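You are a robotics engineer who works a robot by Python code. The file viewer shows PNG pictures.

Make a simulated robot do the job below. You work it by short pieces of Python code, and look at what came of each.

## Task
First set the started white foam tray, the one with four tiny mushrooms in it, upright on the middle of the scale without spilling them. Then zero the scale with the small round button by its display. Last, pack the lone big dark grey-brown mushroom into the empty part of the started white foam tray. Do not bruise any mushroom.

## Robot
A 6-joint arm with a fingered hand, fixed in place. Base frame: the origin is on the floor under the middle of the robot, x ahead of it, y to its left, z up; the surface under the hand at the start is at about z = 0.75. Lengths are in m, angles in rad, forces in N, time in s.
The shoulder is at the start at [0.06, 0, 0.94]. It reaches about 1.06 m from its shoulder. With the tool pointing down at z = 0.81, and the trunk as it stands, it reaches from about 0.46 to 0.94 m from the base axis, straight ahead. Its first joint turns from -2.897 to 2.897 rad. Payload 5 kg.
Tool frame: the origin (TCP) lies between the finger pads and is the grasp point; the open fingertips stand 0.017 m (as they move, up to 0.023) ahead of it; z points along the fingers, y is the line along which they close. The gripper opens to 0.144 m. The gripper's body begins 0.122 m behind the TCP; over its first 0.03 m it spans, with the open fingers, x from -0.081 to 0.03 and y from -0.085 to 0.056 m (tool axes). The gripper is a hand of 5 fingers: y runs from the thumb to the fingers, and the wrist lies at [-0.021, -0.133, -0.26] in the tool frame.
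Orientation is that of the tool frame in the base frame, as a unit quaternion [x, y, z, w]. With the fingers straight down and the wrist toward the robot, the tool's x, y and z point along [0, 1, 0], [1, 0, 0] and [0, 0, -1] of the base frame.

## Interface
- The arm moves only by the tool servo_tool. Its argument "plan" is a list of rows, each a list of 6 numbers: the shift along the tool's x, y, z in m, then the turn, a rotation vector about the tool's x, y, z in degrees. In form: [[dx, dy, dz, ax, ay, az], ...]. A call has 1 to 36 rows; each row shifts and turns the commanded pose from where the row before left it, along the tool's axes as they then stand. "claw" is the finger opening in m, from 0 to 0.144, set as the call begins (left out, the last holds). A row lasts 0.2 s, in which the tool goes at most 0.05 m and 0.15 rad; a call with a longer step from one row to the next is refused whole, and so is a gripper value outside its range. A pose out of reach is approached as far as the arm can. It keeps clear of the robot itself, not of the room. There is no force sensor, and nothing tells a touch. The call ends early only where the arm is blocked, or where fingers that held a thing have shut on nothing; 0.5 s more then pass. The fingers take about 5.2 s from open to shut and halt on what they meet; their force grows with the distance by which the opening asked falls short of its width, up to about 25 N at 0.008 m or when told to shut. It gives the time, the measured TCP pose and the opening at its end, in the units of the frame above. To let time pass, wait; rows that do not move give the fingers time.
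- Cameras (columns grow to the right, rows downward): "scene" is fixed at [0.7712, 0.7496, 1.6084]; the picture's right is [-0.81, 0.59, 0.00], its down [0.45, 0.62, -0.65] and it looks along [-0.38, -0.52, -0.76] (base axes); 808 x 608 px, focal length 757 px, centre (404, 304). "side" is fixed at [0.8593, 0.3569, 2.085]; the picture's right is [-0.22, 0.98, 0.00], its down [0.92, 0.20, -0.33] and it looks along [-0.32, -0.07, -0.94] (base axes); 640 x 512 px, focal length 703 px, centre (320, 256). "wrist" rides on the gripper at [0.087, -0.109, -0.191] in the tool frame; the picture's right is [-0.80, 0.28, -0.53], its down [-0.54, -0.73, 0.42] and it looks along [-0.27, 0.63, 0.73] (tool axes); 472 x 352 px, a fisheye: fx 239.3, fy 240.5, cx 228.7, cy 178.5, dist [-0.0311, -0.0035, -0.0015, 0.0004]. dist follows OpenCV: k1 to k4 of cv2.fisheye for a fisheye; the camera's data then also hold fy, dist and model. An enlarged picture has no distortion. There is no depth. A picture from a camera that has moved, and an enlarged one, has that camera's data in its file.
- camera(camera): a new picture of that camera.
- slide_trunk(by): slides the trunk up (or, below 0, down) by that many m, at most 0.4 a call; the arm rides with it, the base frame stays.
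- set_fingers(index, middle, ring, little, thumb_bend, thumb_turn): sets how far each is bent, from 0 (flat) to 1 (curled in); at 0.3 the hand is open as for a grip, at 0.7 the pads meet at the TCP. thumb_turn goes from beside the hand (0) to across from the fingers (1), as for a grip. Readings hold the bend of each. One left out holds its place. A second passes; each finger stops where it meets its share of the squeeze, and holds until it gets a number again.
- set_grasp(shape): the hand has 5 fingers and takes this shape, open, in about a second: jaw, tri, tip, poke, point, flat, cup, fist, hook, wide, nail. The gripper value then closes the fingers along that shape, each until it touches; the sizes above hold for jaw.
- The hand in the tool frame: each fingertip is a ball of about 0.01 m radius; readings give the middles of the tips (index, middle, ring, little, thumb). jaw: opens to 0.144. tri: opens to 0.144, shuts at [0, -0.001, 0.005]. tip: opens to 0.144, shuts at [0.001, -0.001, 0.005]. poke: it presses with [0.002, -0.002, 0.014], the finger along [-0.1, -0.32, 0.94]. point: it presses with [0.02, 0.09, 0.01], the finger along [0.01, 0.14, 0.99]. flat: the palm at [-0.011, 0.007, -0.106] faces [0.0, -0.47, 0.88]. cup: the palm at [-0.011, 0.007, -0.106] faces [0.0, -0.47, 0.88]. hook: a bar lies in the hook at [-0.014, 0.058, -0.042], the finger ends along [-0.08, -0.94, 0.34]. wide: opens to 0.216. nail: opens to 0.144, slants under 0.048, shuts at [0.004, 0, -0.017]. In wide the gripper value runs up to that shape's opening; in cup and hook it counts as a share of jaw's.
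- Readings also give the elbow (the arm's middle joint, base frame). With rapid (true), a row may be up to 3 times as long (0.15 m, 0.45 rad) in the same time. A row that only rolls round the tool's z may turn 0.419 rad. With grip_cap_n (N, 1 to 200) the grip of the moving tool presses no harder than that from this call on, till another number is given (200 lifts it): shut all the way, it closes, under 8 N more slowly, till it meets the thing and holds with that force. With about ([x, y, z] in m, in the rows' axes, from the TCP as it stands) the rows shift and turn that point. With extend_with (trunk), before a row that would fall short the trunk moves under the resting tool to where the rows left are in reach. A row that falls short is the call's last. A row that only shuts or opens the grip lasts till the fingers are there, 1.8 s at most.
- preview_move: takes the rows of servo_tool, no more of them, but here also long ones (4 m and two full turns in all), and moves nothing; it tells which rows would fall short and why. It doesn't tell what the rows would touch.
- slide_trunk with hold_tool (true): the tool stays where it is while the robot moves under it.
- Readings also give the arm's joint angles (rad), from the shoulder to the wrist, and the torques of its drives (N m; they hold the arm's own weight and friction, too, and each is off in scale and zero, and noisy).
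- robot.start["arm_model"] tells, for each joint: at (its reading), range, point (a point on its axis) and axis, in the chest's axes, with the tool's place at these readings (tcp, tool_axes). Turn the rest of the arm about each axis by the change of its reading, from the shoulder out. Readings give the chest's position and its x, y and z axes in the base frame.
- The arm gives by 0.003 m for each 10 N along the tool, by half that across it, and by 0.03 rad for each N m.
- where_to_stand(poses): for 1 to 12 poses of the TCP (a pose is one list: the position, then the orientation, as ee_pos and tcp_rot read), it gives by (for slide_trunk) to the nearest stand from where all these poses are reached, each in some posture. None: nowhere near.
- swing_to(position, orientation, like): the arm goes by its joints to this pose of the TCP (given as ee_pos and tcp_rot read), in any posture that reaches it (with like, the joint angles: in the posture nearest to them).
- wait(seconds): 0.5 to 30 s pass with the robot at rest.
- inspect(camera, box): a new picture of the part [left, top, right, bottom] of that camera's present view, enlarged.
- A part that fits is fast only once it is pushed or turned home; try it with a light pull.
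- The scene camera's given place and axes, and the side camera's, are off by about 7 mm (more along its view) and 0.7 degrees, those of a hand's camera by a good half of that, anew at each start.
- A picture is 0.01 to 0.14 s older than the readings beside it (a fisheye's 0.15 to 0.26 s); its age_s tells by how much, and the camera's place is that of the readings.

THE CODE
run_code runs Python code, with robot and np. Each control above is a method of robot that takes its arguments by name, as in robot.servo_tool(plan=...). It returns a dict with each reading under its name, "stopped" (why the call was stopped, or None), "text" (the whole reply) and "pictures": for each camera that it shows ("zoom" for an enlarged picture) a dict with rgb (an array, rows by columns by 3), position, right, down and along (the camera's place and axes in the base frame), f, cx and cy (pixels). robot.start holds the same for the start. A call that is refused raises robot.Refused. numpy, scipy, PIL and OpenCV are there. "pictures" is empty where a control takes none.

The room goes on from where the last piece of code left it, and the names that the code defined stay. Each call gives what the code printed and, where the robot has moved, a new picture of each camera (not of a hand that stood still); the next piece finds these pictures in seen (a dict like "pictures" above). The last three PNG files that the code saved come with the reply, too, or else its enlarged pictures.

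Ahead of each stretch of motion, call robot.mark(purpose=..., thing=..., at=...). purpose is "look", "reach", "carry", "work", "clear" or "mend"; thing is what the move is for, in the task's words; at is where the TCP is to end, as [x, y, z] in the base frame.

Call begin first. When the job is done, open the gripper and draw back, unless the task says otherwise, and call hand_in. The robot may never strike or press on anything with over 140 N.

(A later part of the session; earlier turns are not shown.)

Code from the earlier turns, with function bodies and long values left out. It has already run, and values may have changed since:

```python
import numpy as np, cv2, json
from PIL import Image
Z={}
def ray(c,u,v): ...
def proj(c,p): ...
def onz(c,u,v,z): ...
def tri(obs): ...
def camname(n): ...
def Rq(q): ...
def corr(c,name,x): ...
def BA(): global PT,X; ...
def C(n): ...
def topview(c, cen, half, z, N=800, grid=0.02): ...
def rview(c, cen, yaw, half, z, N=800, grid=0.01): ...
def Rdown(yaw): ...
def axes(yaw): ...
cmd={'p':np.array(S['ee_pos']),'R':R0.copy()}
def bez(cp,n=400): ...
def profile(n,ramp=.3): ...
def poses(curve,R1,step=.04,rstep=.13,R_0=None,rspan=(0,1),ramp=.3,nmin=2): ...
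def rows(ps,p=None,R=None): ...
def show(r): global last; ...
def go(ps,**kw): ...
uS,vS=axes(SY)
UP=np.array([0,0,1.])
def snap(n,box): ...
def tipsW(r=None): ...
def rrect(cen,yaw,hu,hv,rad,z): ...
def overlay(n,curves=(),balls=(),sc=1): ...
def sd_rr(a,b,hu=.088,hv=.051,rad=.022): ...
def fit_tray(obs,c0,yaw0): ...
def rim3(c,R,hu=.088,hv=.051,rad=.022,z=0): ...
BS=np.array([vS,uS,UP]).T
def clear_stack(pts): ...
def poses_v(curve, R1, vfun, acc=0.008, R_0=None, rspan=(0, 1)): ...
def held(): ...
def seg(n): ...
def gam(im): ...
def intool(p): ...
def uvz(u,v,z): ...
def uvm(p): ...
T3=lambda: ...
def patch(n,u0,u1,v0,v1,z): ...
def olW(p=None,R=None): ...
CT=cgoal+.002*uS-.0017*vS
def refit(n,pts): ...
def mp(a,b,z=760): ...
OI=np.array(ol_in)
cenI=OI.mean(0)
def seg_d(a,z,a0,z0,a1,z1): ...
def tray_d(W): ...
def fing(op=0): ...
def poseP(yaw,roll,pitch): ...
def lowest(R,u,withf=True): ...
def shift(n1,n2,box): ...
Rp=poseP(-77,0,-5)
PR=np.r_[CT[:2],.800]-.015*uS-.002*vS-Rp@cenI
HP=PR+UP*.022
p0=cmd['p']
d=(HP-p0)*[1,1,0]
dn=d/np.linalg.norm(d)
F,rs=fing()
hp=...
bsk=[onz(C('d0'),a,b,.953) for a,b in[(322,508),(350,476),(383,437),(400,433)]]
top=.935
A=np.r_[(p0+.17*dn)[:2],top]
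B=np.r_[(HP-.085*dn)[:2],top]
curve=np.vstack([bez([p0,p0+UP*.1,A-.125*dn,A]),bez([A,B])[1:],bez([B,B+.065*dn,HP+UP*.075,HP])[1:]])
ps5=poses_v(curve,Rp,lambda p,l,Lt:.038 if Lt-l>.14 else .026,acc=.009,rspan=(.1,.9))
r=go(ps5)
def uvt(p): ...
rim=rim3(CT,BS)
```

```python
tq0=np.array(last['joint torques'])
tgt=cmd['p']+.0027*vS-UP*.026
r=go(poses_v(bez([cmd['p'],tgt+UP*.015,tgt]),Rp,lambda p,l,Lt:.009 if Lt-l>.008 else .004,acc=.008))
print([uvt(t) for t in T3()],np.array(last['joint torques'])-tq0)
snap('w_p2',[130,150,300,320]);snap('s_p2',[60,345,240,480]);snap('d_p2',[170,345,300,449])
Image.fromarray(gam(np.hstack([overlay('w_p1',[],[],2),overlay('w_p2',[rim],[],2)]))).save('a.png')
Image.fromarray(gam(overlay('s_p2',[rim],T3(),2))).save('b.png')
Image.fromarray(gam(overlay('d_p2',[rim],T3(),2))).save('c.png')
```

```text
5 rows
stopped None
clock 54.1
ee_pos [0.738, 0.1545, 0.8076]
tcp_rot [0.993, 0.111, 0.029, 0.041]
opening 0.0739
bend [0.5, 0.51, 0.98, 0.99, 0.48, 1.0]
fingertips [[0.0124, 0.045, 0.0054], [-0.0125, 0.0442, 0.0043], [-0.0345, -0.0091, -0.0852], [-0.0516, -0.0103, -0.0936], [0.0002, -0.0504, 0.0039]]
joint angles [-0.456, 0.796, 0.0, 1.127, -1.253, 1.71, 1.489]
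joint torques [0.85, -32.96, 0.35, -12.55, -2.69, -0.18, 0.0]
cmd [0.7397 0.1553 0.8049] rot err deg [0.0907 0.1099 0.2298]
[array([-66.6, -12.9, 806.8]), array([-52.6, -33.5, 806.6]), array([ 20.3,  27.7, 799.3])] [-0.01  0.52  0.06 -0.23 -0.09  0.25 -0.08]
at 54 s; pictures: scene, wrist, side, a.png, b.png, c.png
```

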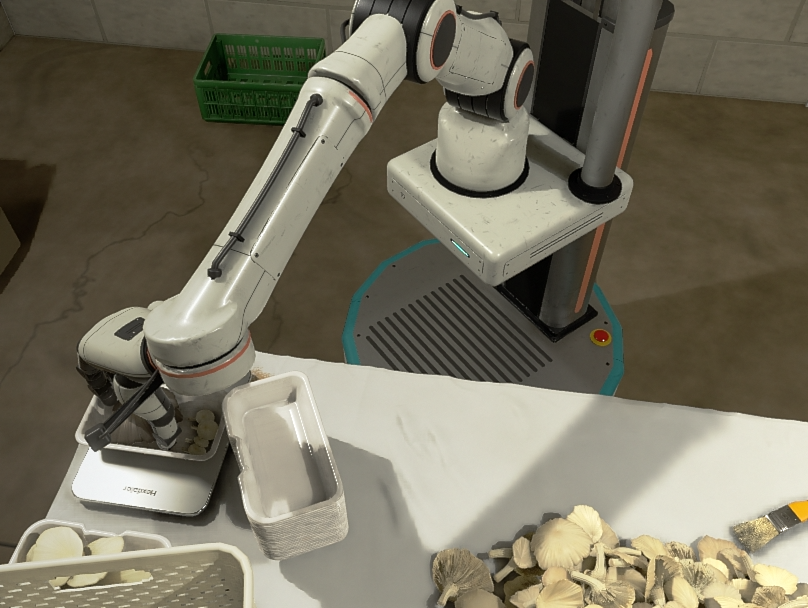

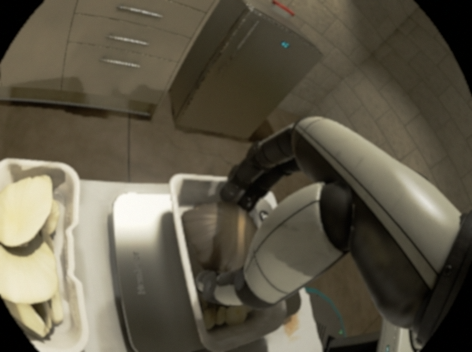

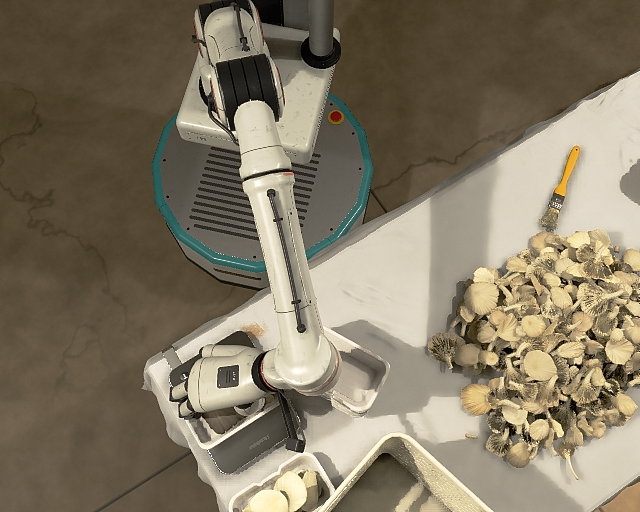

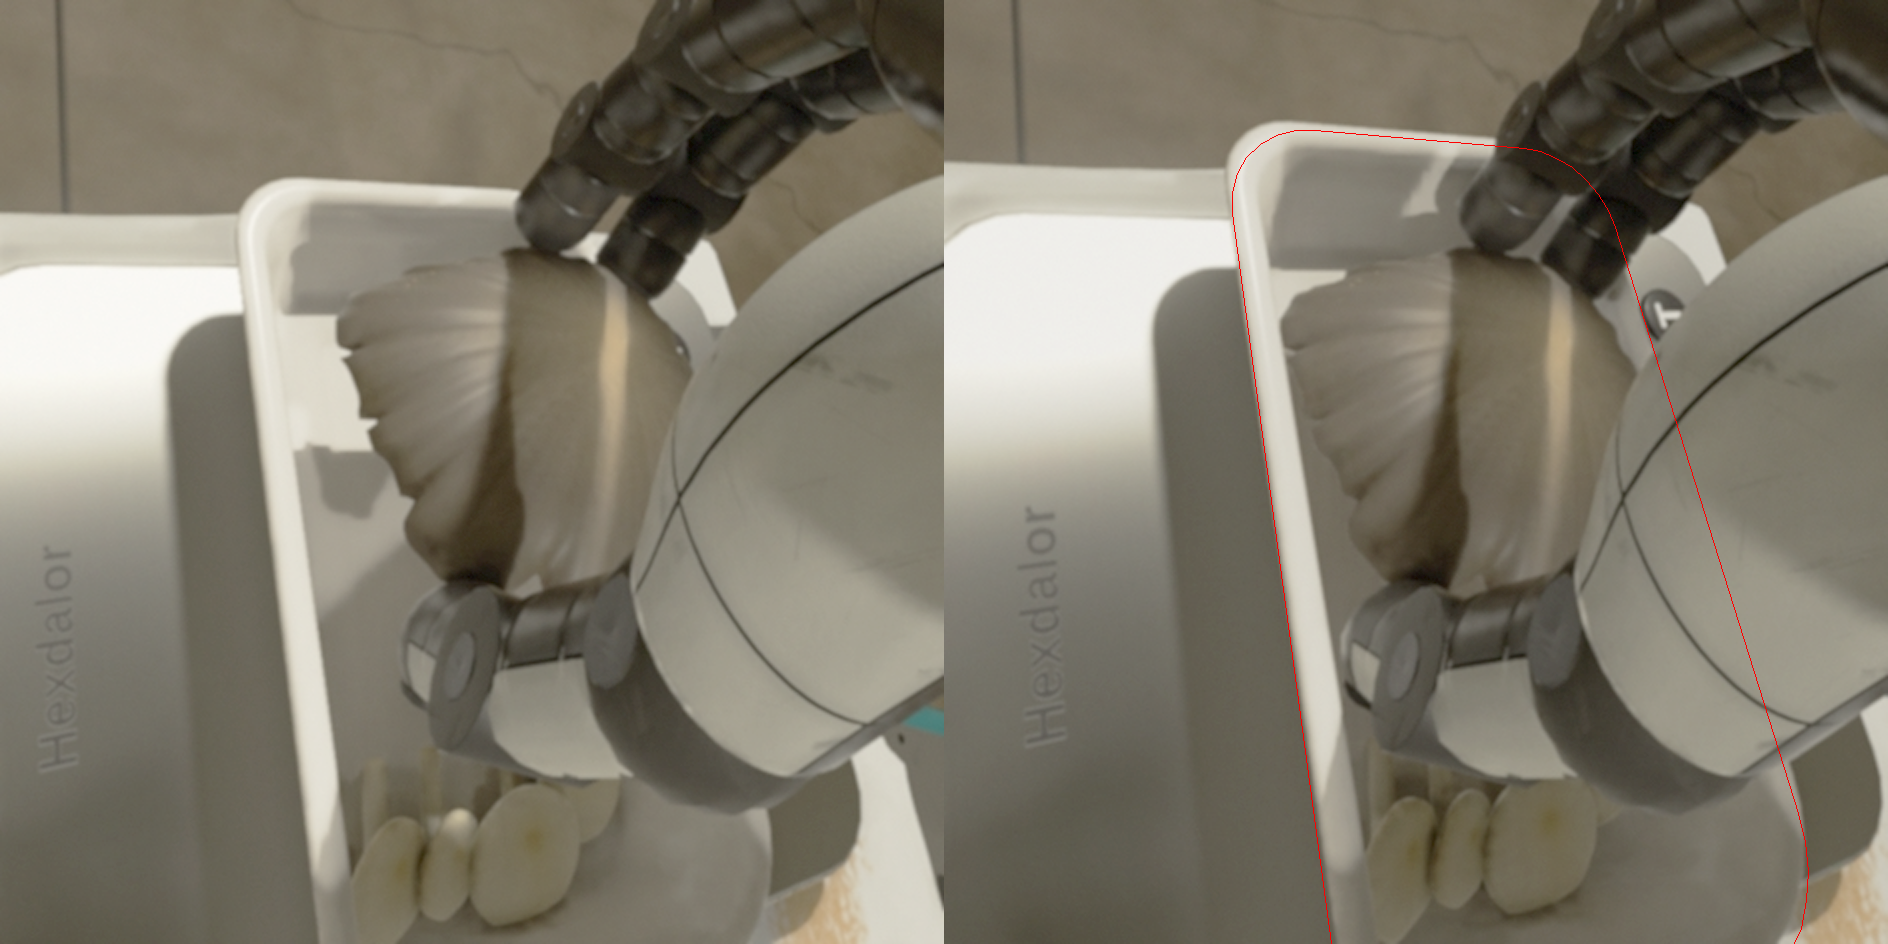

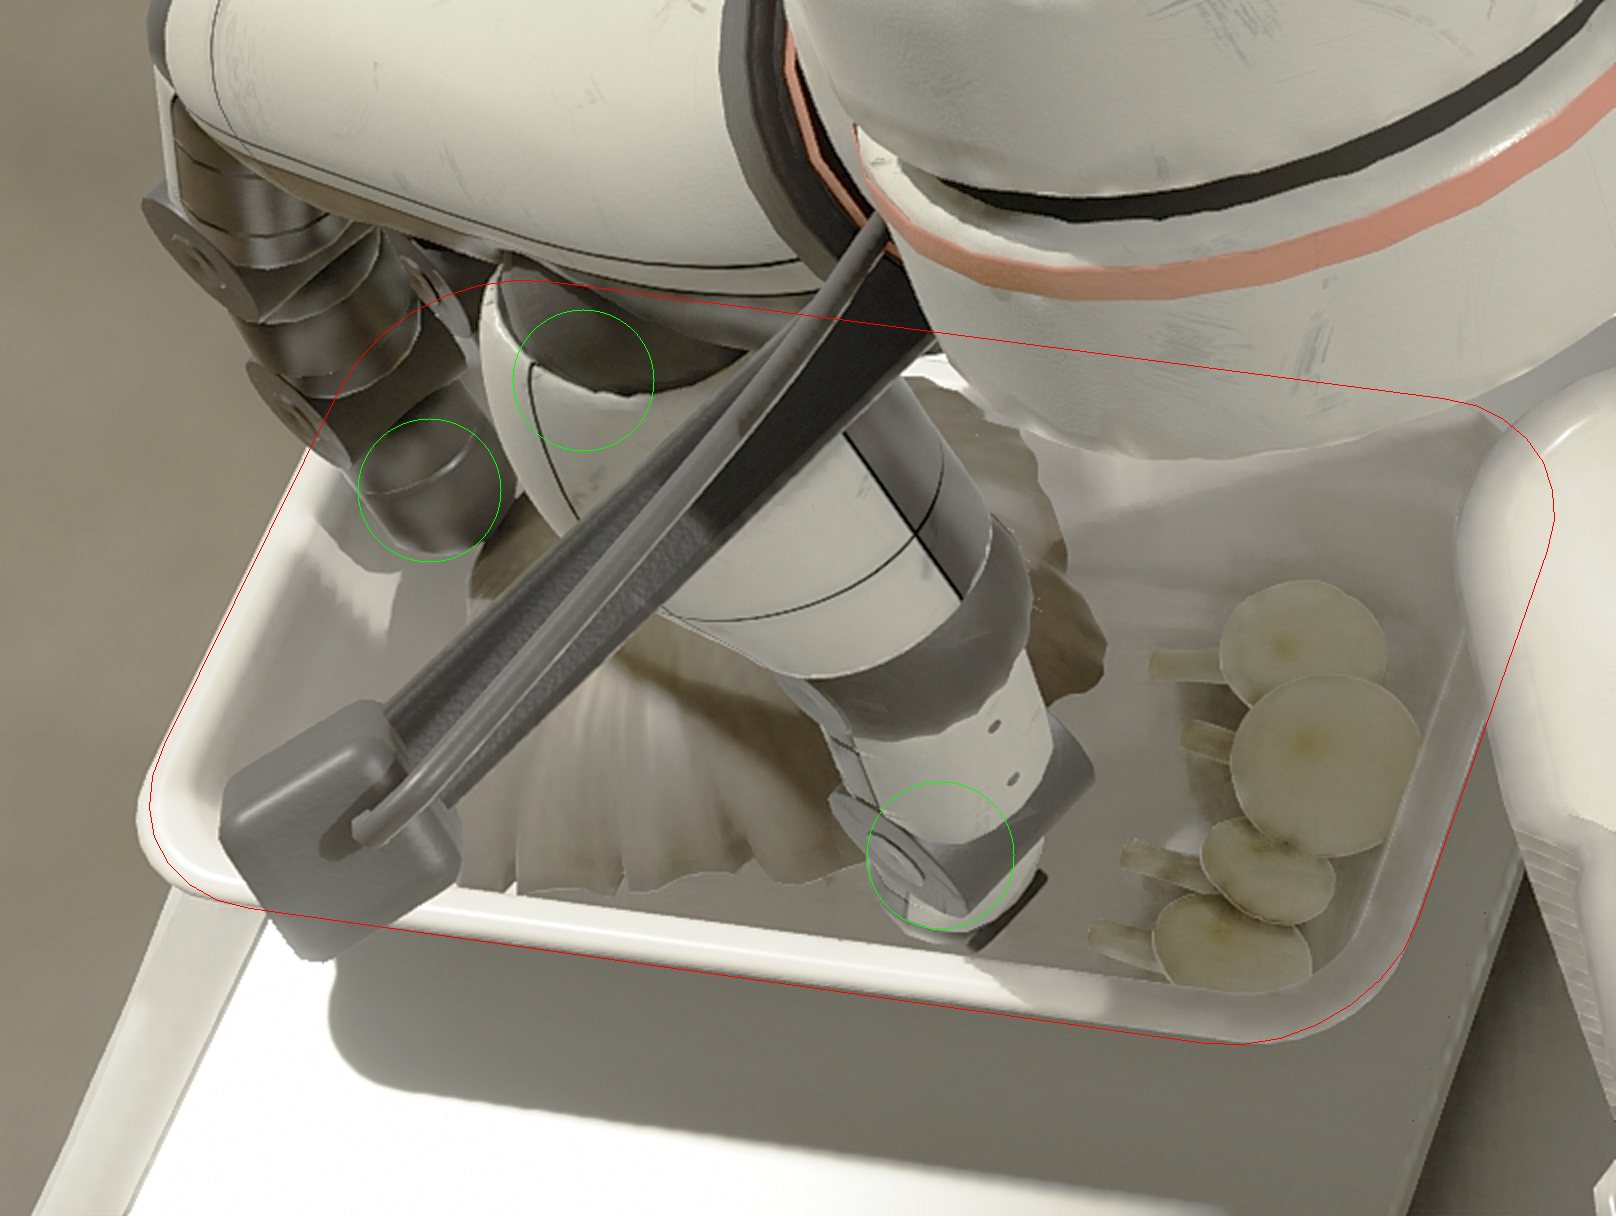

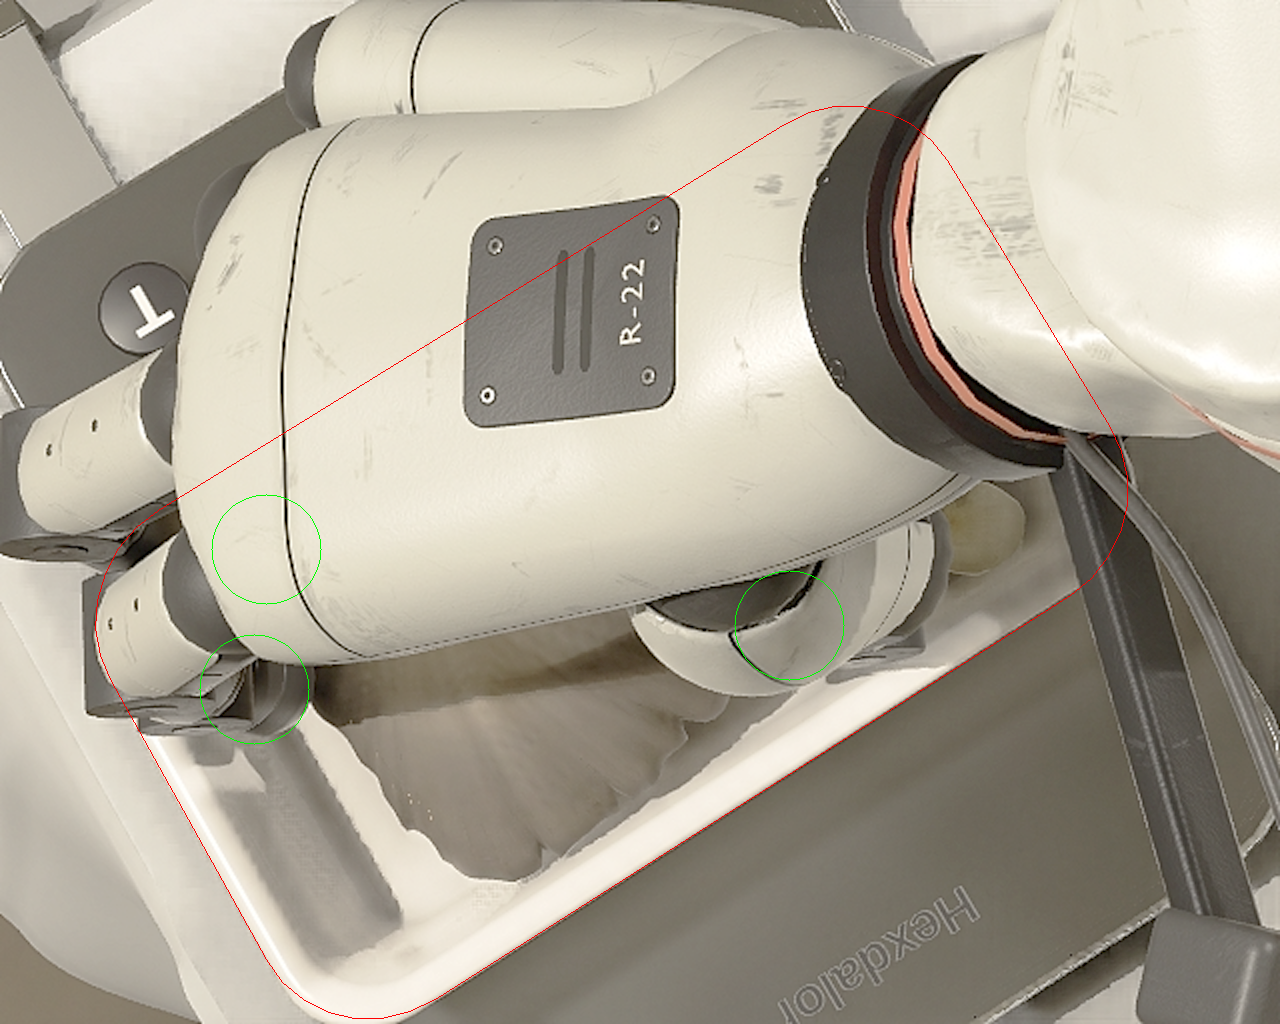

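```python
tgt=cmd['p']+.0018*vS+.001*uS-UP*.005
r=go(poses(bez([cmd['p'],tgt]),Rp,step=.003))
print([uvt(t) for t in T3()],np.array(last['joint torques'])-tq0)
snap('w_p3',[130,150,300,320]);snap('s_p3',[60,345,240,480]);snap('d_p3',[170,345,300,449])
print('tray shift',shift('s_p2','s_p3',(560,400,720,540)),shift('s_p2','s_p3',(50,330,105,450)),'mush in hand',shift('w_p2','w_p3',(215,160,300,270)))
Image.fromarray(gam(np.hstack([overlay('w_p2',[],[],2),overlay('w_p3',[rim],[],2)]))).save('a.png')
Image.fromarray(gam(overlay('s_p3',[rim],T3(),2))).save('b.png')
Image.fromarray(gam(overlay('d_p3',[rim],T3(),2))).save('c.png')
```

```text
2 rows
stopped None
clock 55.0
ee_pos [0.7386, 0.1564, 0.8017]
tcp_rot [0.992, 0.112, 0.028, 0.042]
opening 0.0738
bend [0.5, 0.51, 0.98, 0.99, 0.48, 1.0]
fingertips [[0.0124, 0.045, 0.0054], [-0.0125, 0.0442, 0.0043], [-0.0345, -0.0091, -0.0852], [-0.0516, -0.0103, -0.0936], [0.0002, -0.0504, 0.0039]]
joint angles [-0.457, 0.808, 0.0, 1.121, -1.255, 1.709, 1.492]
joint torques [1.02, -32.45, 0.38, -11.73, -2.37, -0.21, 0.07]
cmd [0.7403 0.1573 0.7999] rot err deg [-0.0116 -0.0087  0.0953]
[array([-65.7, -11. , 800.9]), array([-51.8, -31.7, 800.8]), array([ 21.3,  29.3, 793.3])] [ 0.16  1.03  0.09  0.59  0.23  0.22 -0.01]
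tray shift [-1.38  5.47] [-1.18  3.11] mush in hand [-0.11 -0.16]
at 55 s; pictures: scene, wrist, side, a.png, b.png, c.png
```

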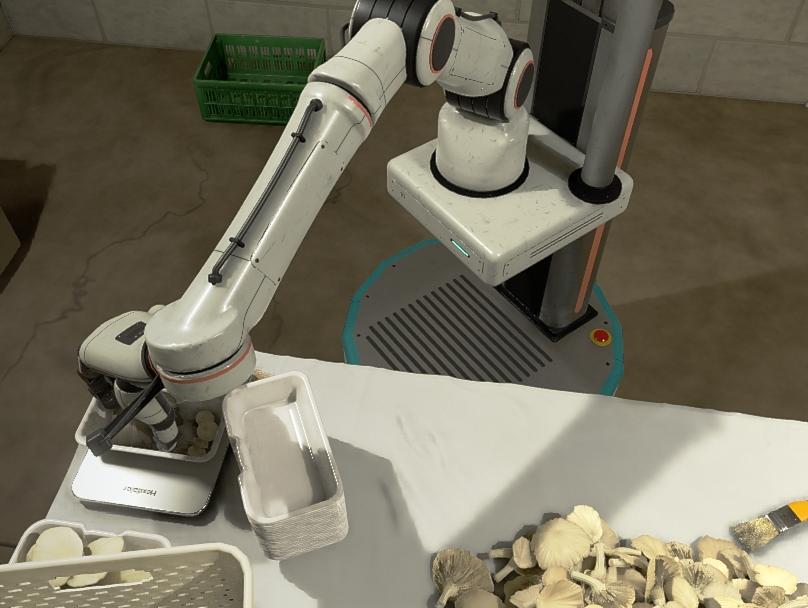

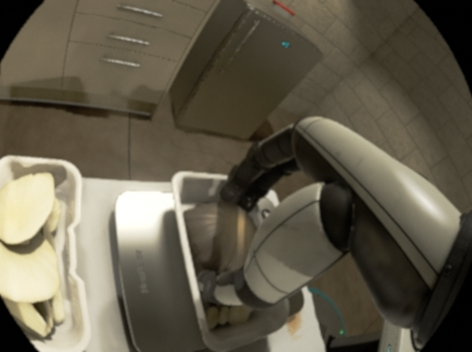

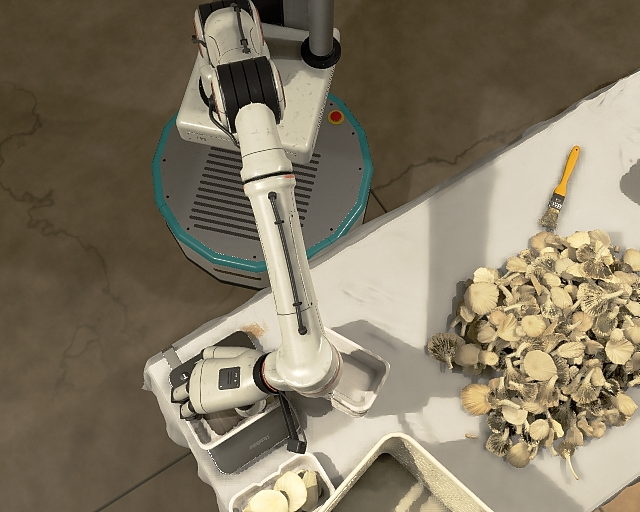

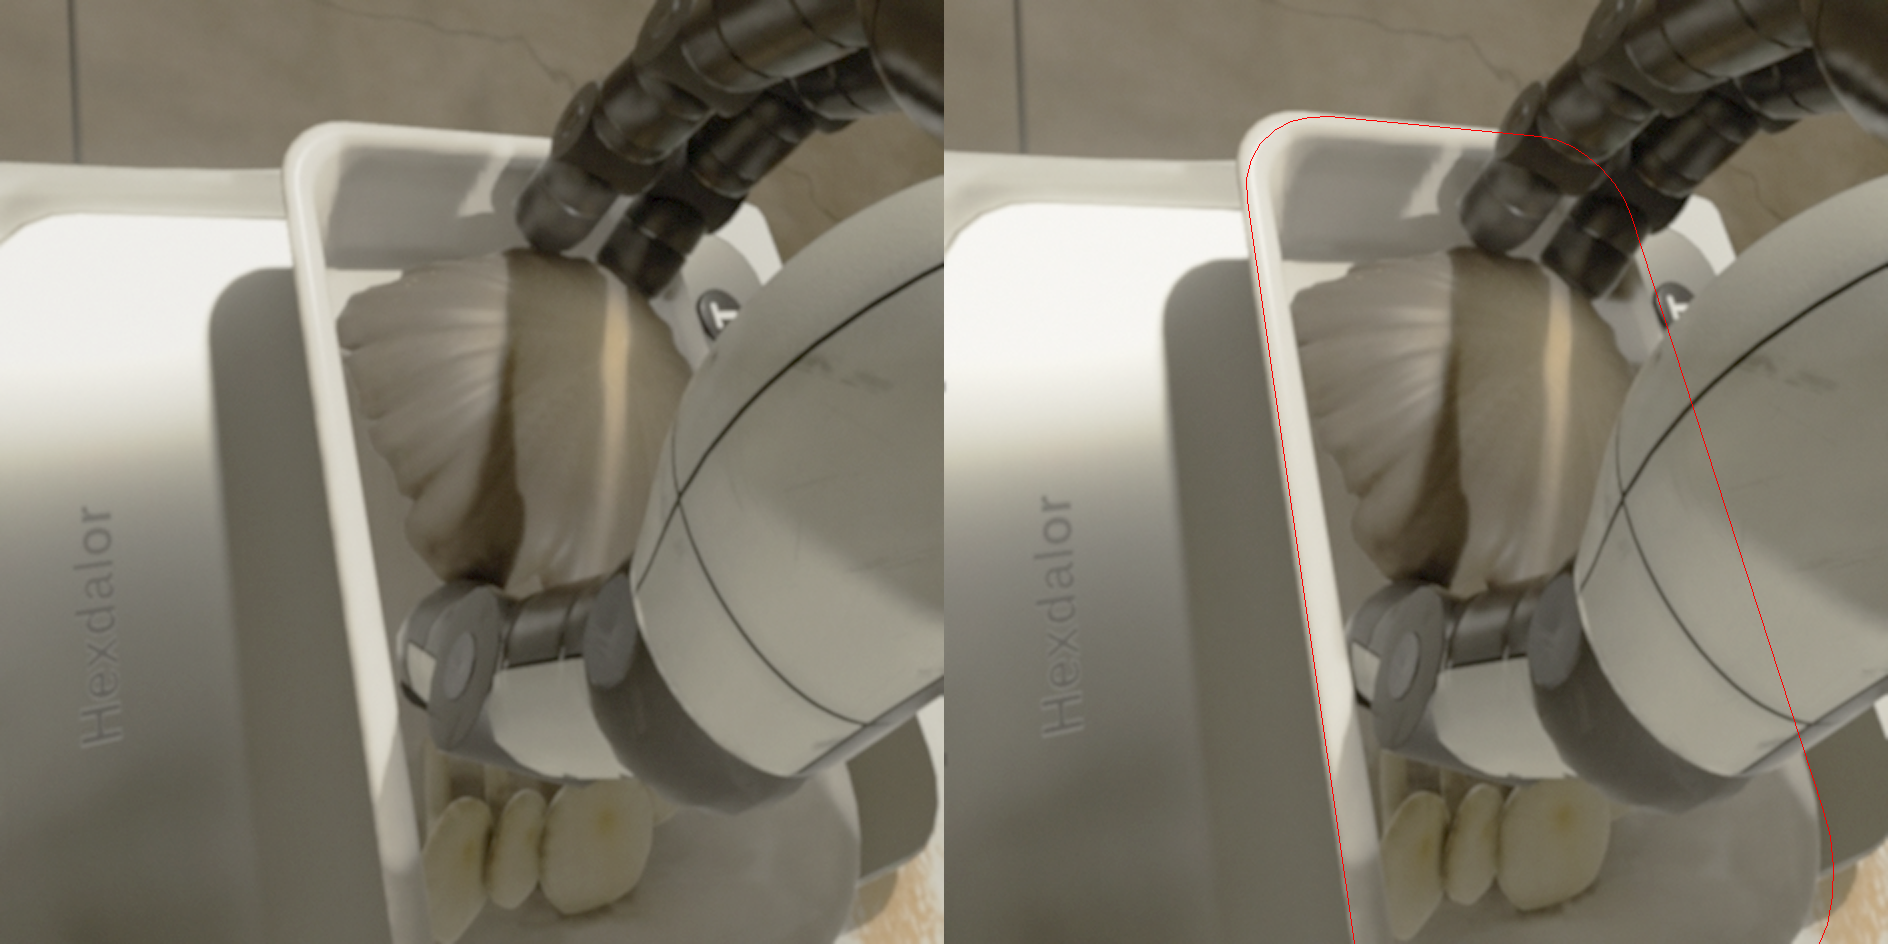

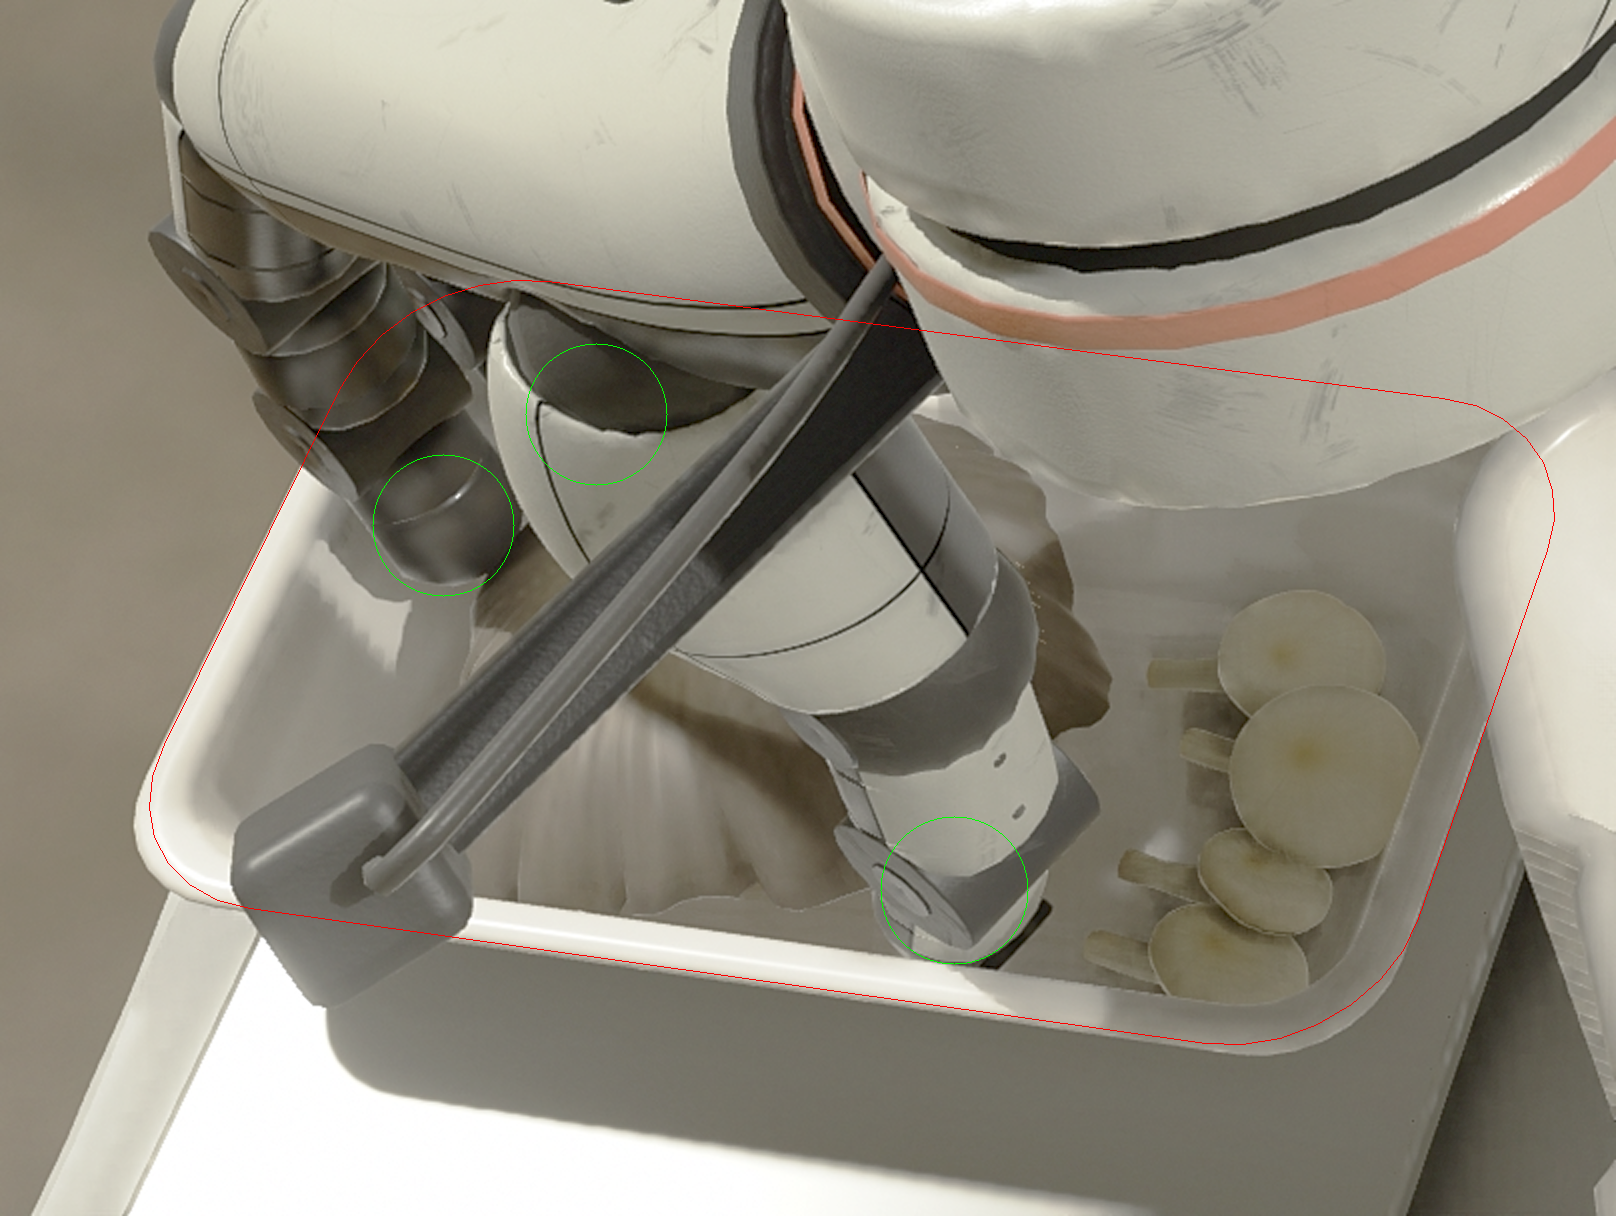

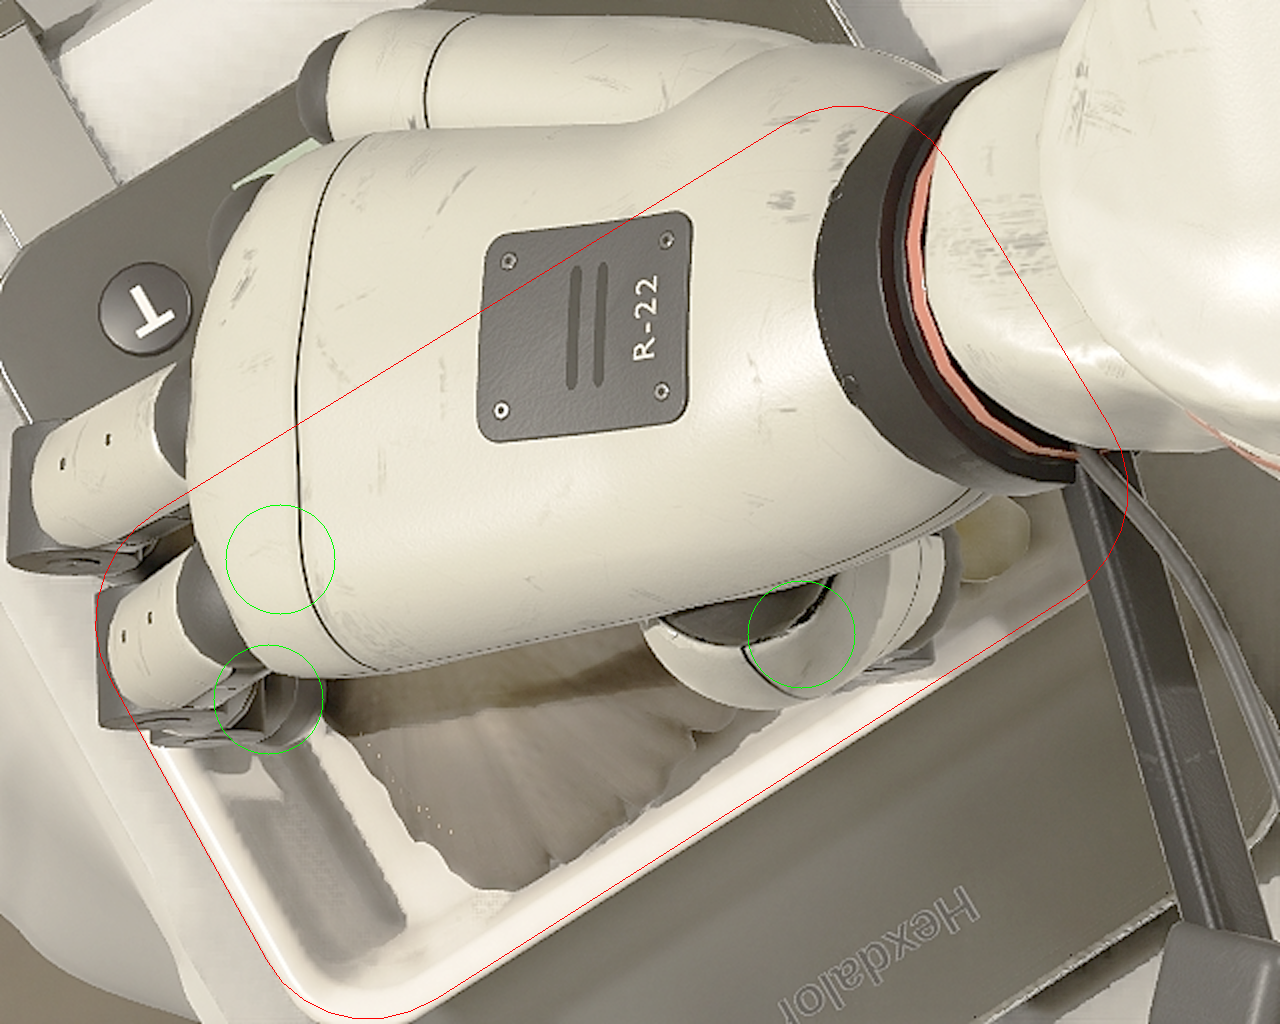

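```python
robot.mark(purpose='clear',thing='big dark grey-brown mushroom',at=(cmd['p']+.004*uS+UP*.04).tolist())
p0=cmd['p'].copy()
r=go([(p0+.001*uS+.0004*UP,Rp),(p0+.0025*uS+.0015*UP,Rp),(p0+.003*uS+.0025*UP,Rp)],claw=0.082)
print([uvt(t) for t in T3()],np.array(last['joint torques'])-tq0)
snap('w_p4',[130,150,300,320]);snap('s_p4',[60,345,240,480]);snap('d_p4',[170,345,300,449])
print('tray shift',shift('s_p2','s_p4',(560,400,720,540)),shift('s_p2','s_p4',(50,330,105,450)))
Image.fromarray(gam(np.hstack([overlay('w_p3',[],[],2),overlay('w_p4',[rim],[],2)]))).save('a.png')
Image.fromarray(gam(overlay('s_p4',[rim],T3(),2))).save('b.png')
Image.fromarray(gam(overlay('d_p4',[rim],T3(),2))).save('c.png')
```

```text
3 rows
stopped None
clock 56.0
ee_pos [0.7373, 0.1592, 0.804]
tcp_rot [0.992, 0.112, 0.029, 0.042]
opening 0.0823
bend [0.47, 0.48, 0.97, 0.98, 0.47, 1.0]
fingertips [[0.0115, 0.0515, 0.0059], [-0.0123, 0.0503, 0.0057], [-0.0347, -0.0093, -0.0832], [-0.0521, -0.0104, -0.0915], [-0.0001, -0.0543, 0.0038]]
joint angles [-0.461, 0.803, 0.0, 1.122, -1.255, 1.712, 1.492]
joint torques [1.14, -32.72, 0.28, -12.41, -2.62, -0.13, 0.02]
cmd [0.7382 0.1594 0.8024] rot err deg [-0.0246  0.105   0.1001]
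[array([-67.9, -14.2, 803.3]), array([-54.3, -33.7, 802.3]), array([ 27.6,  32.2, 795.3])] [ 0.28  0.76 -0.01 -0.09 -0.02  0.3  -0.06]
tray shift [1.3  8.31] [ 3.07 -2.77]
at 56 s; pictures: scene, wrist, side, a.png, b.png, c.png
```

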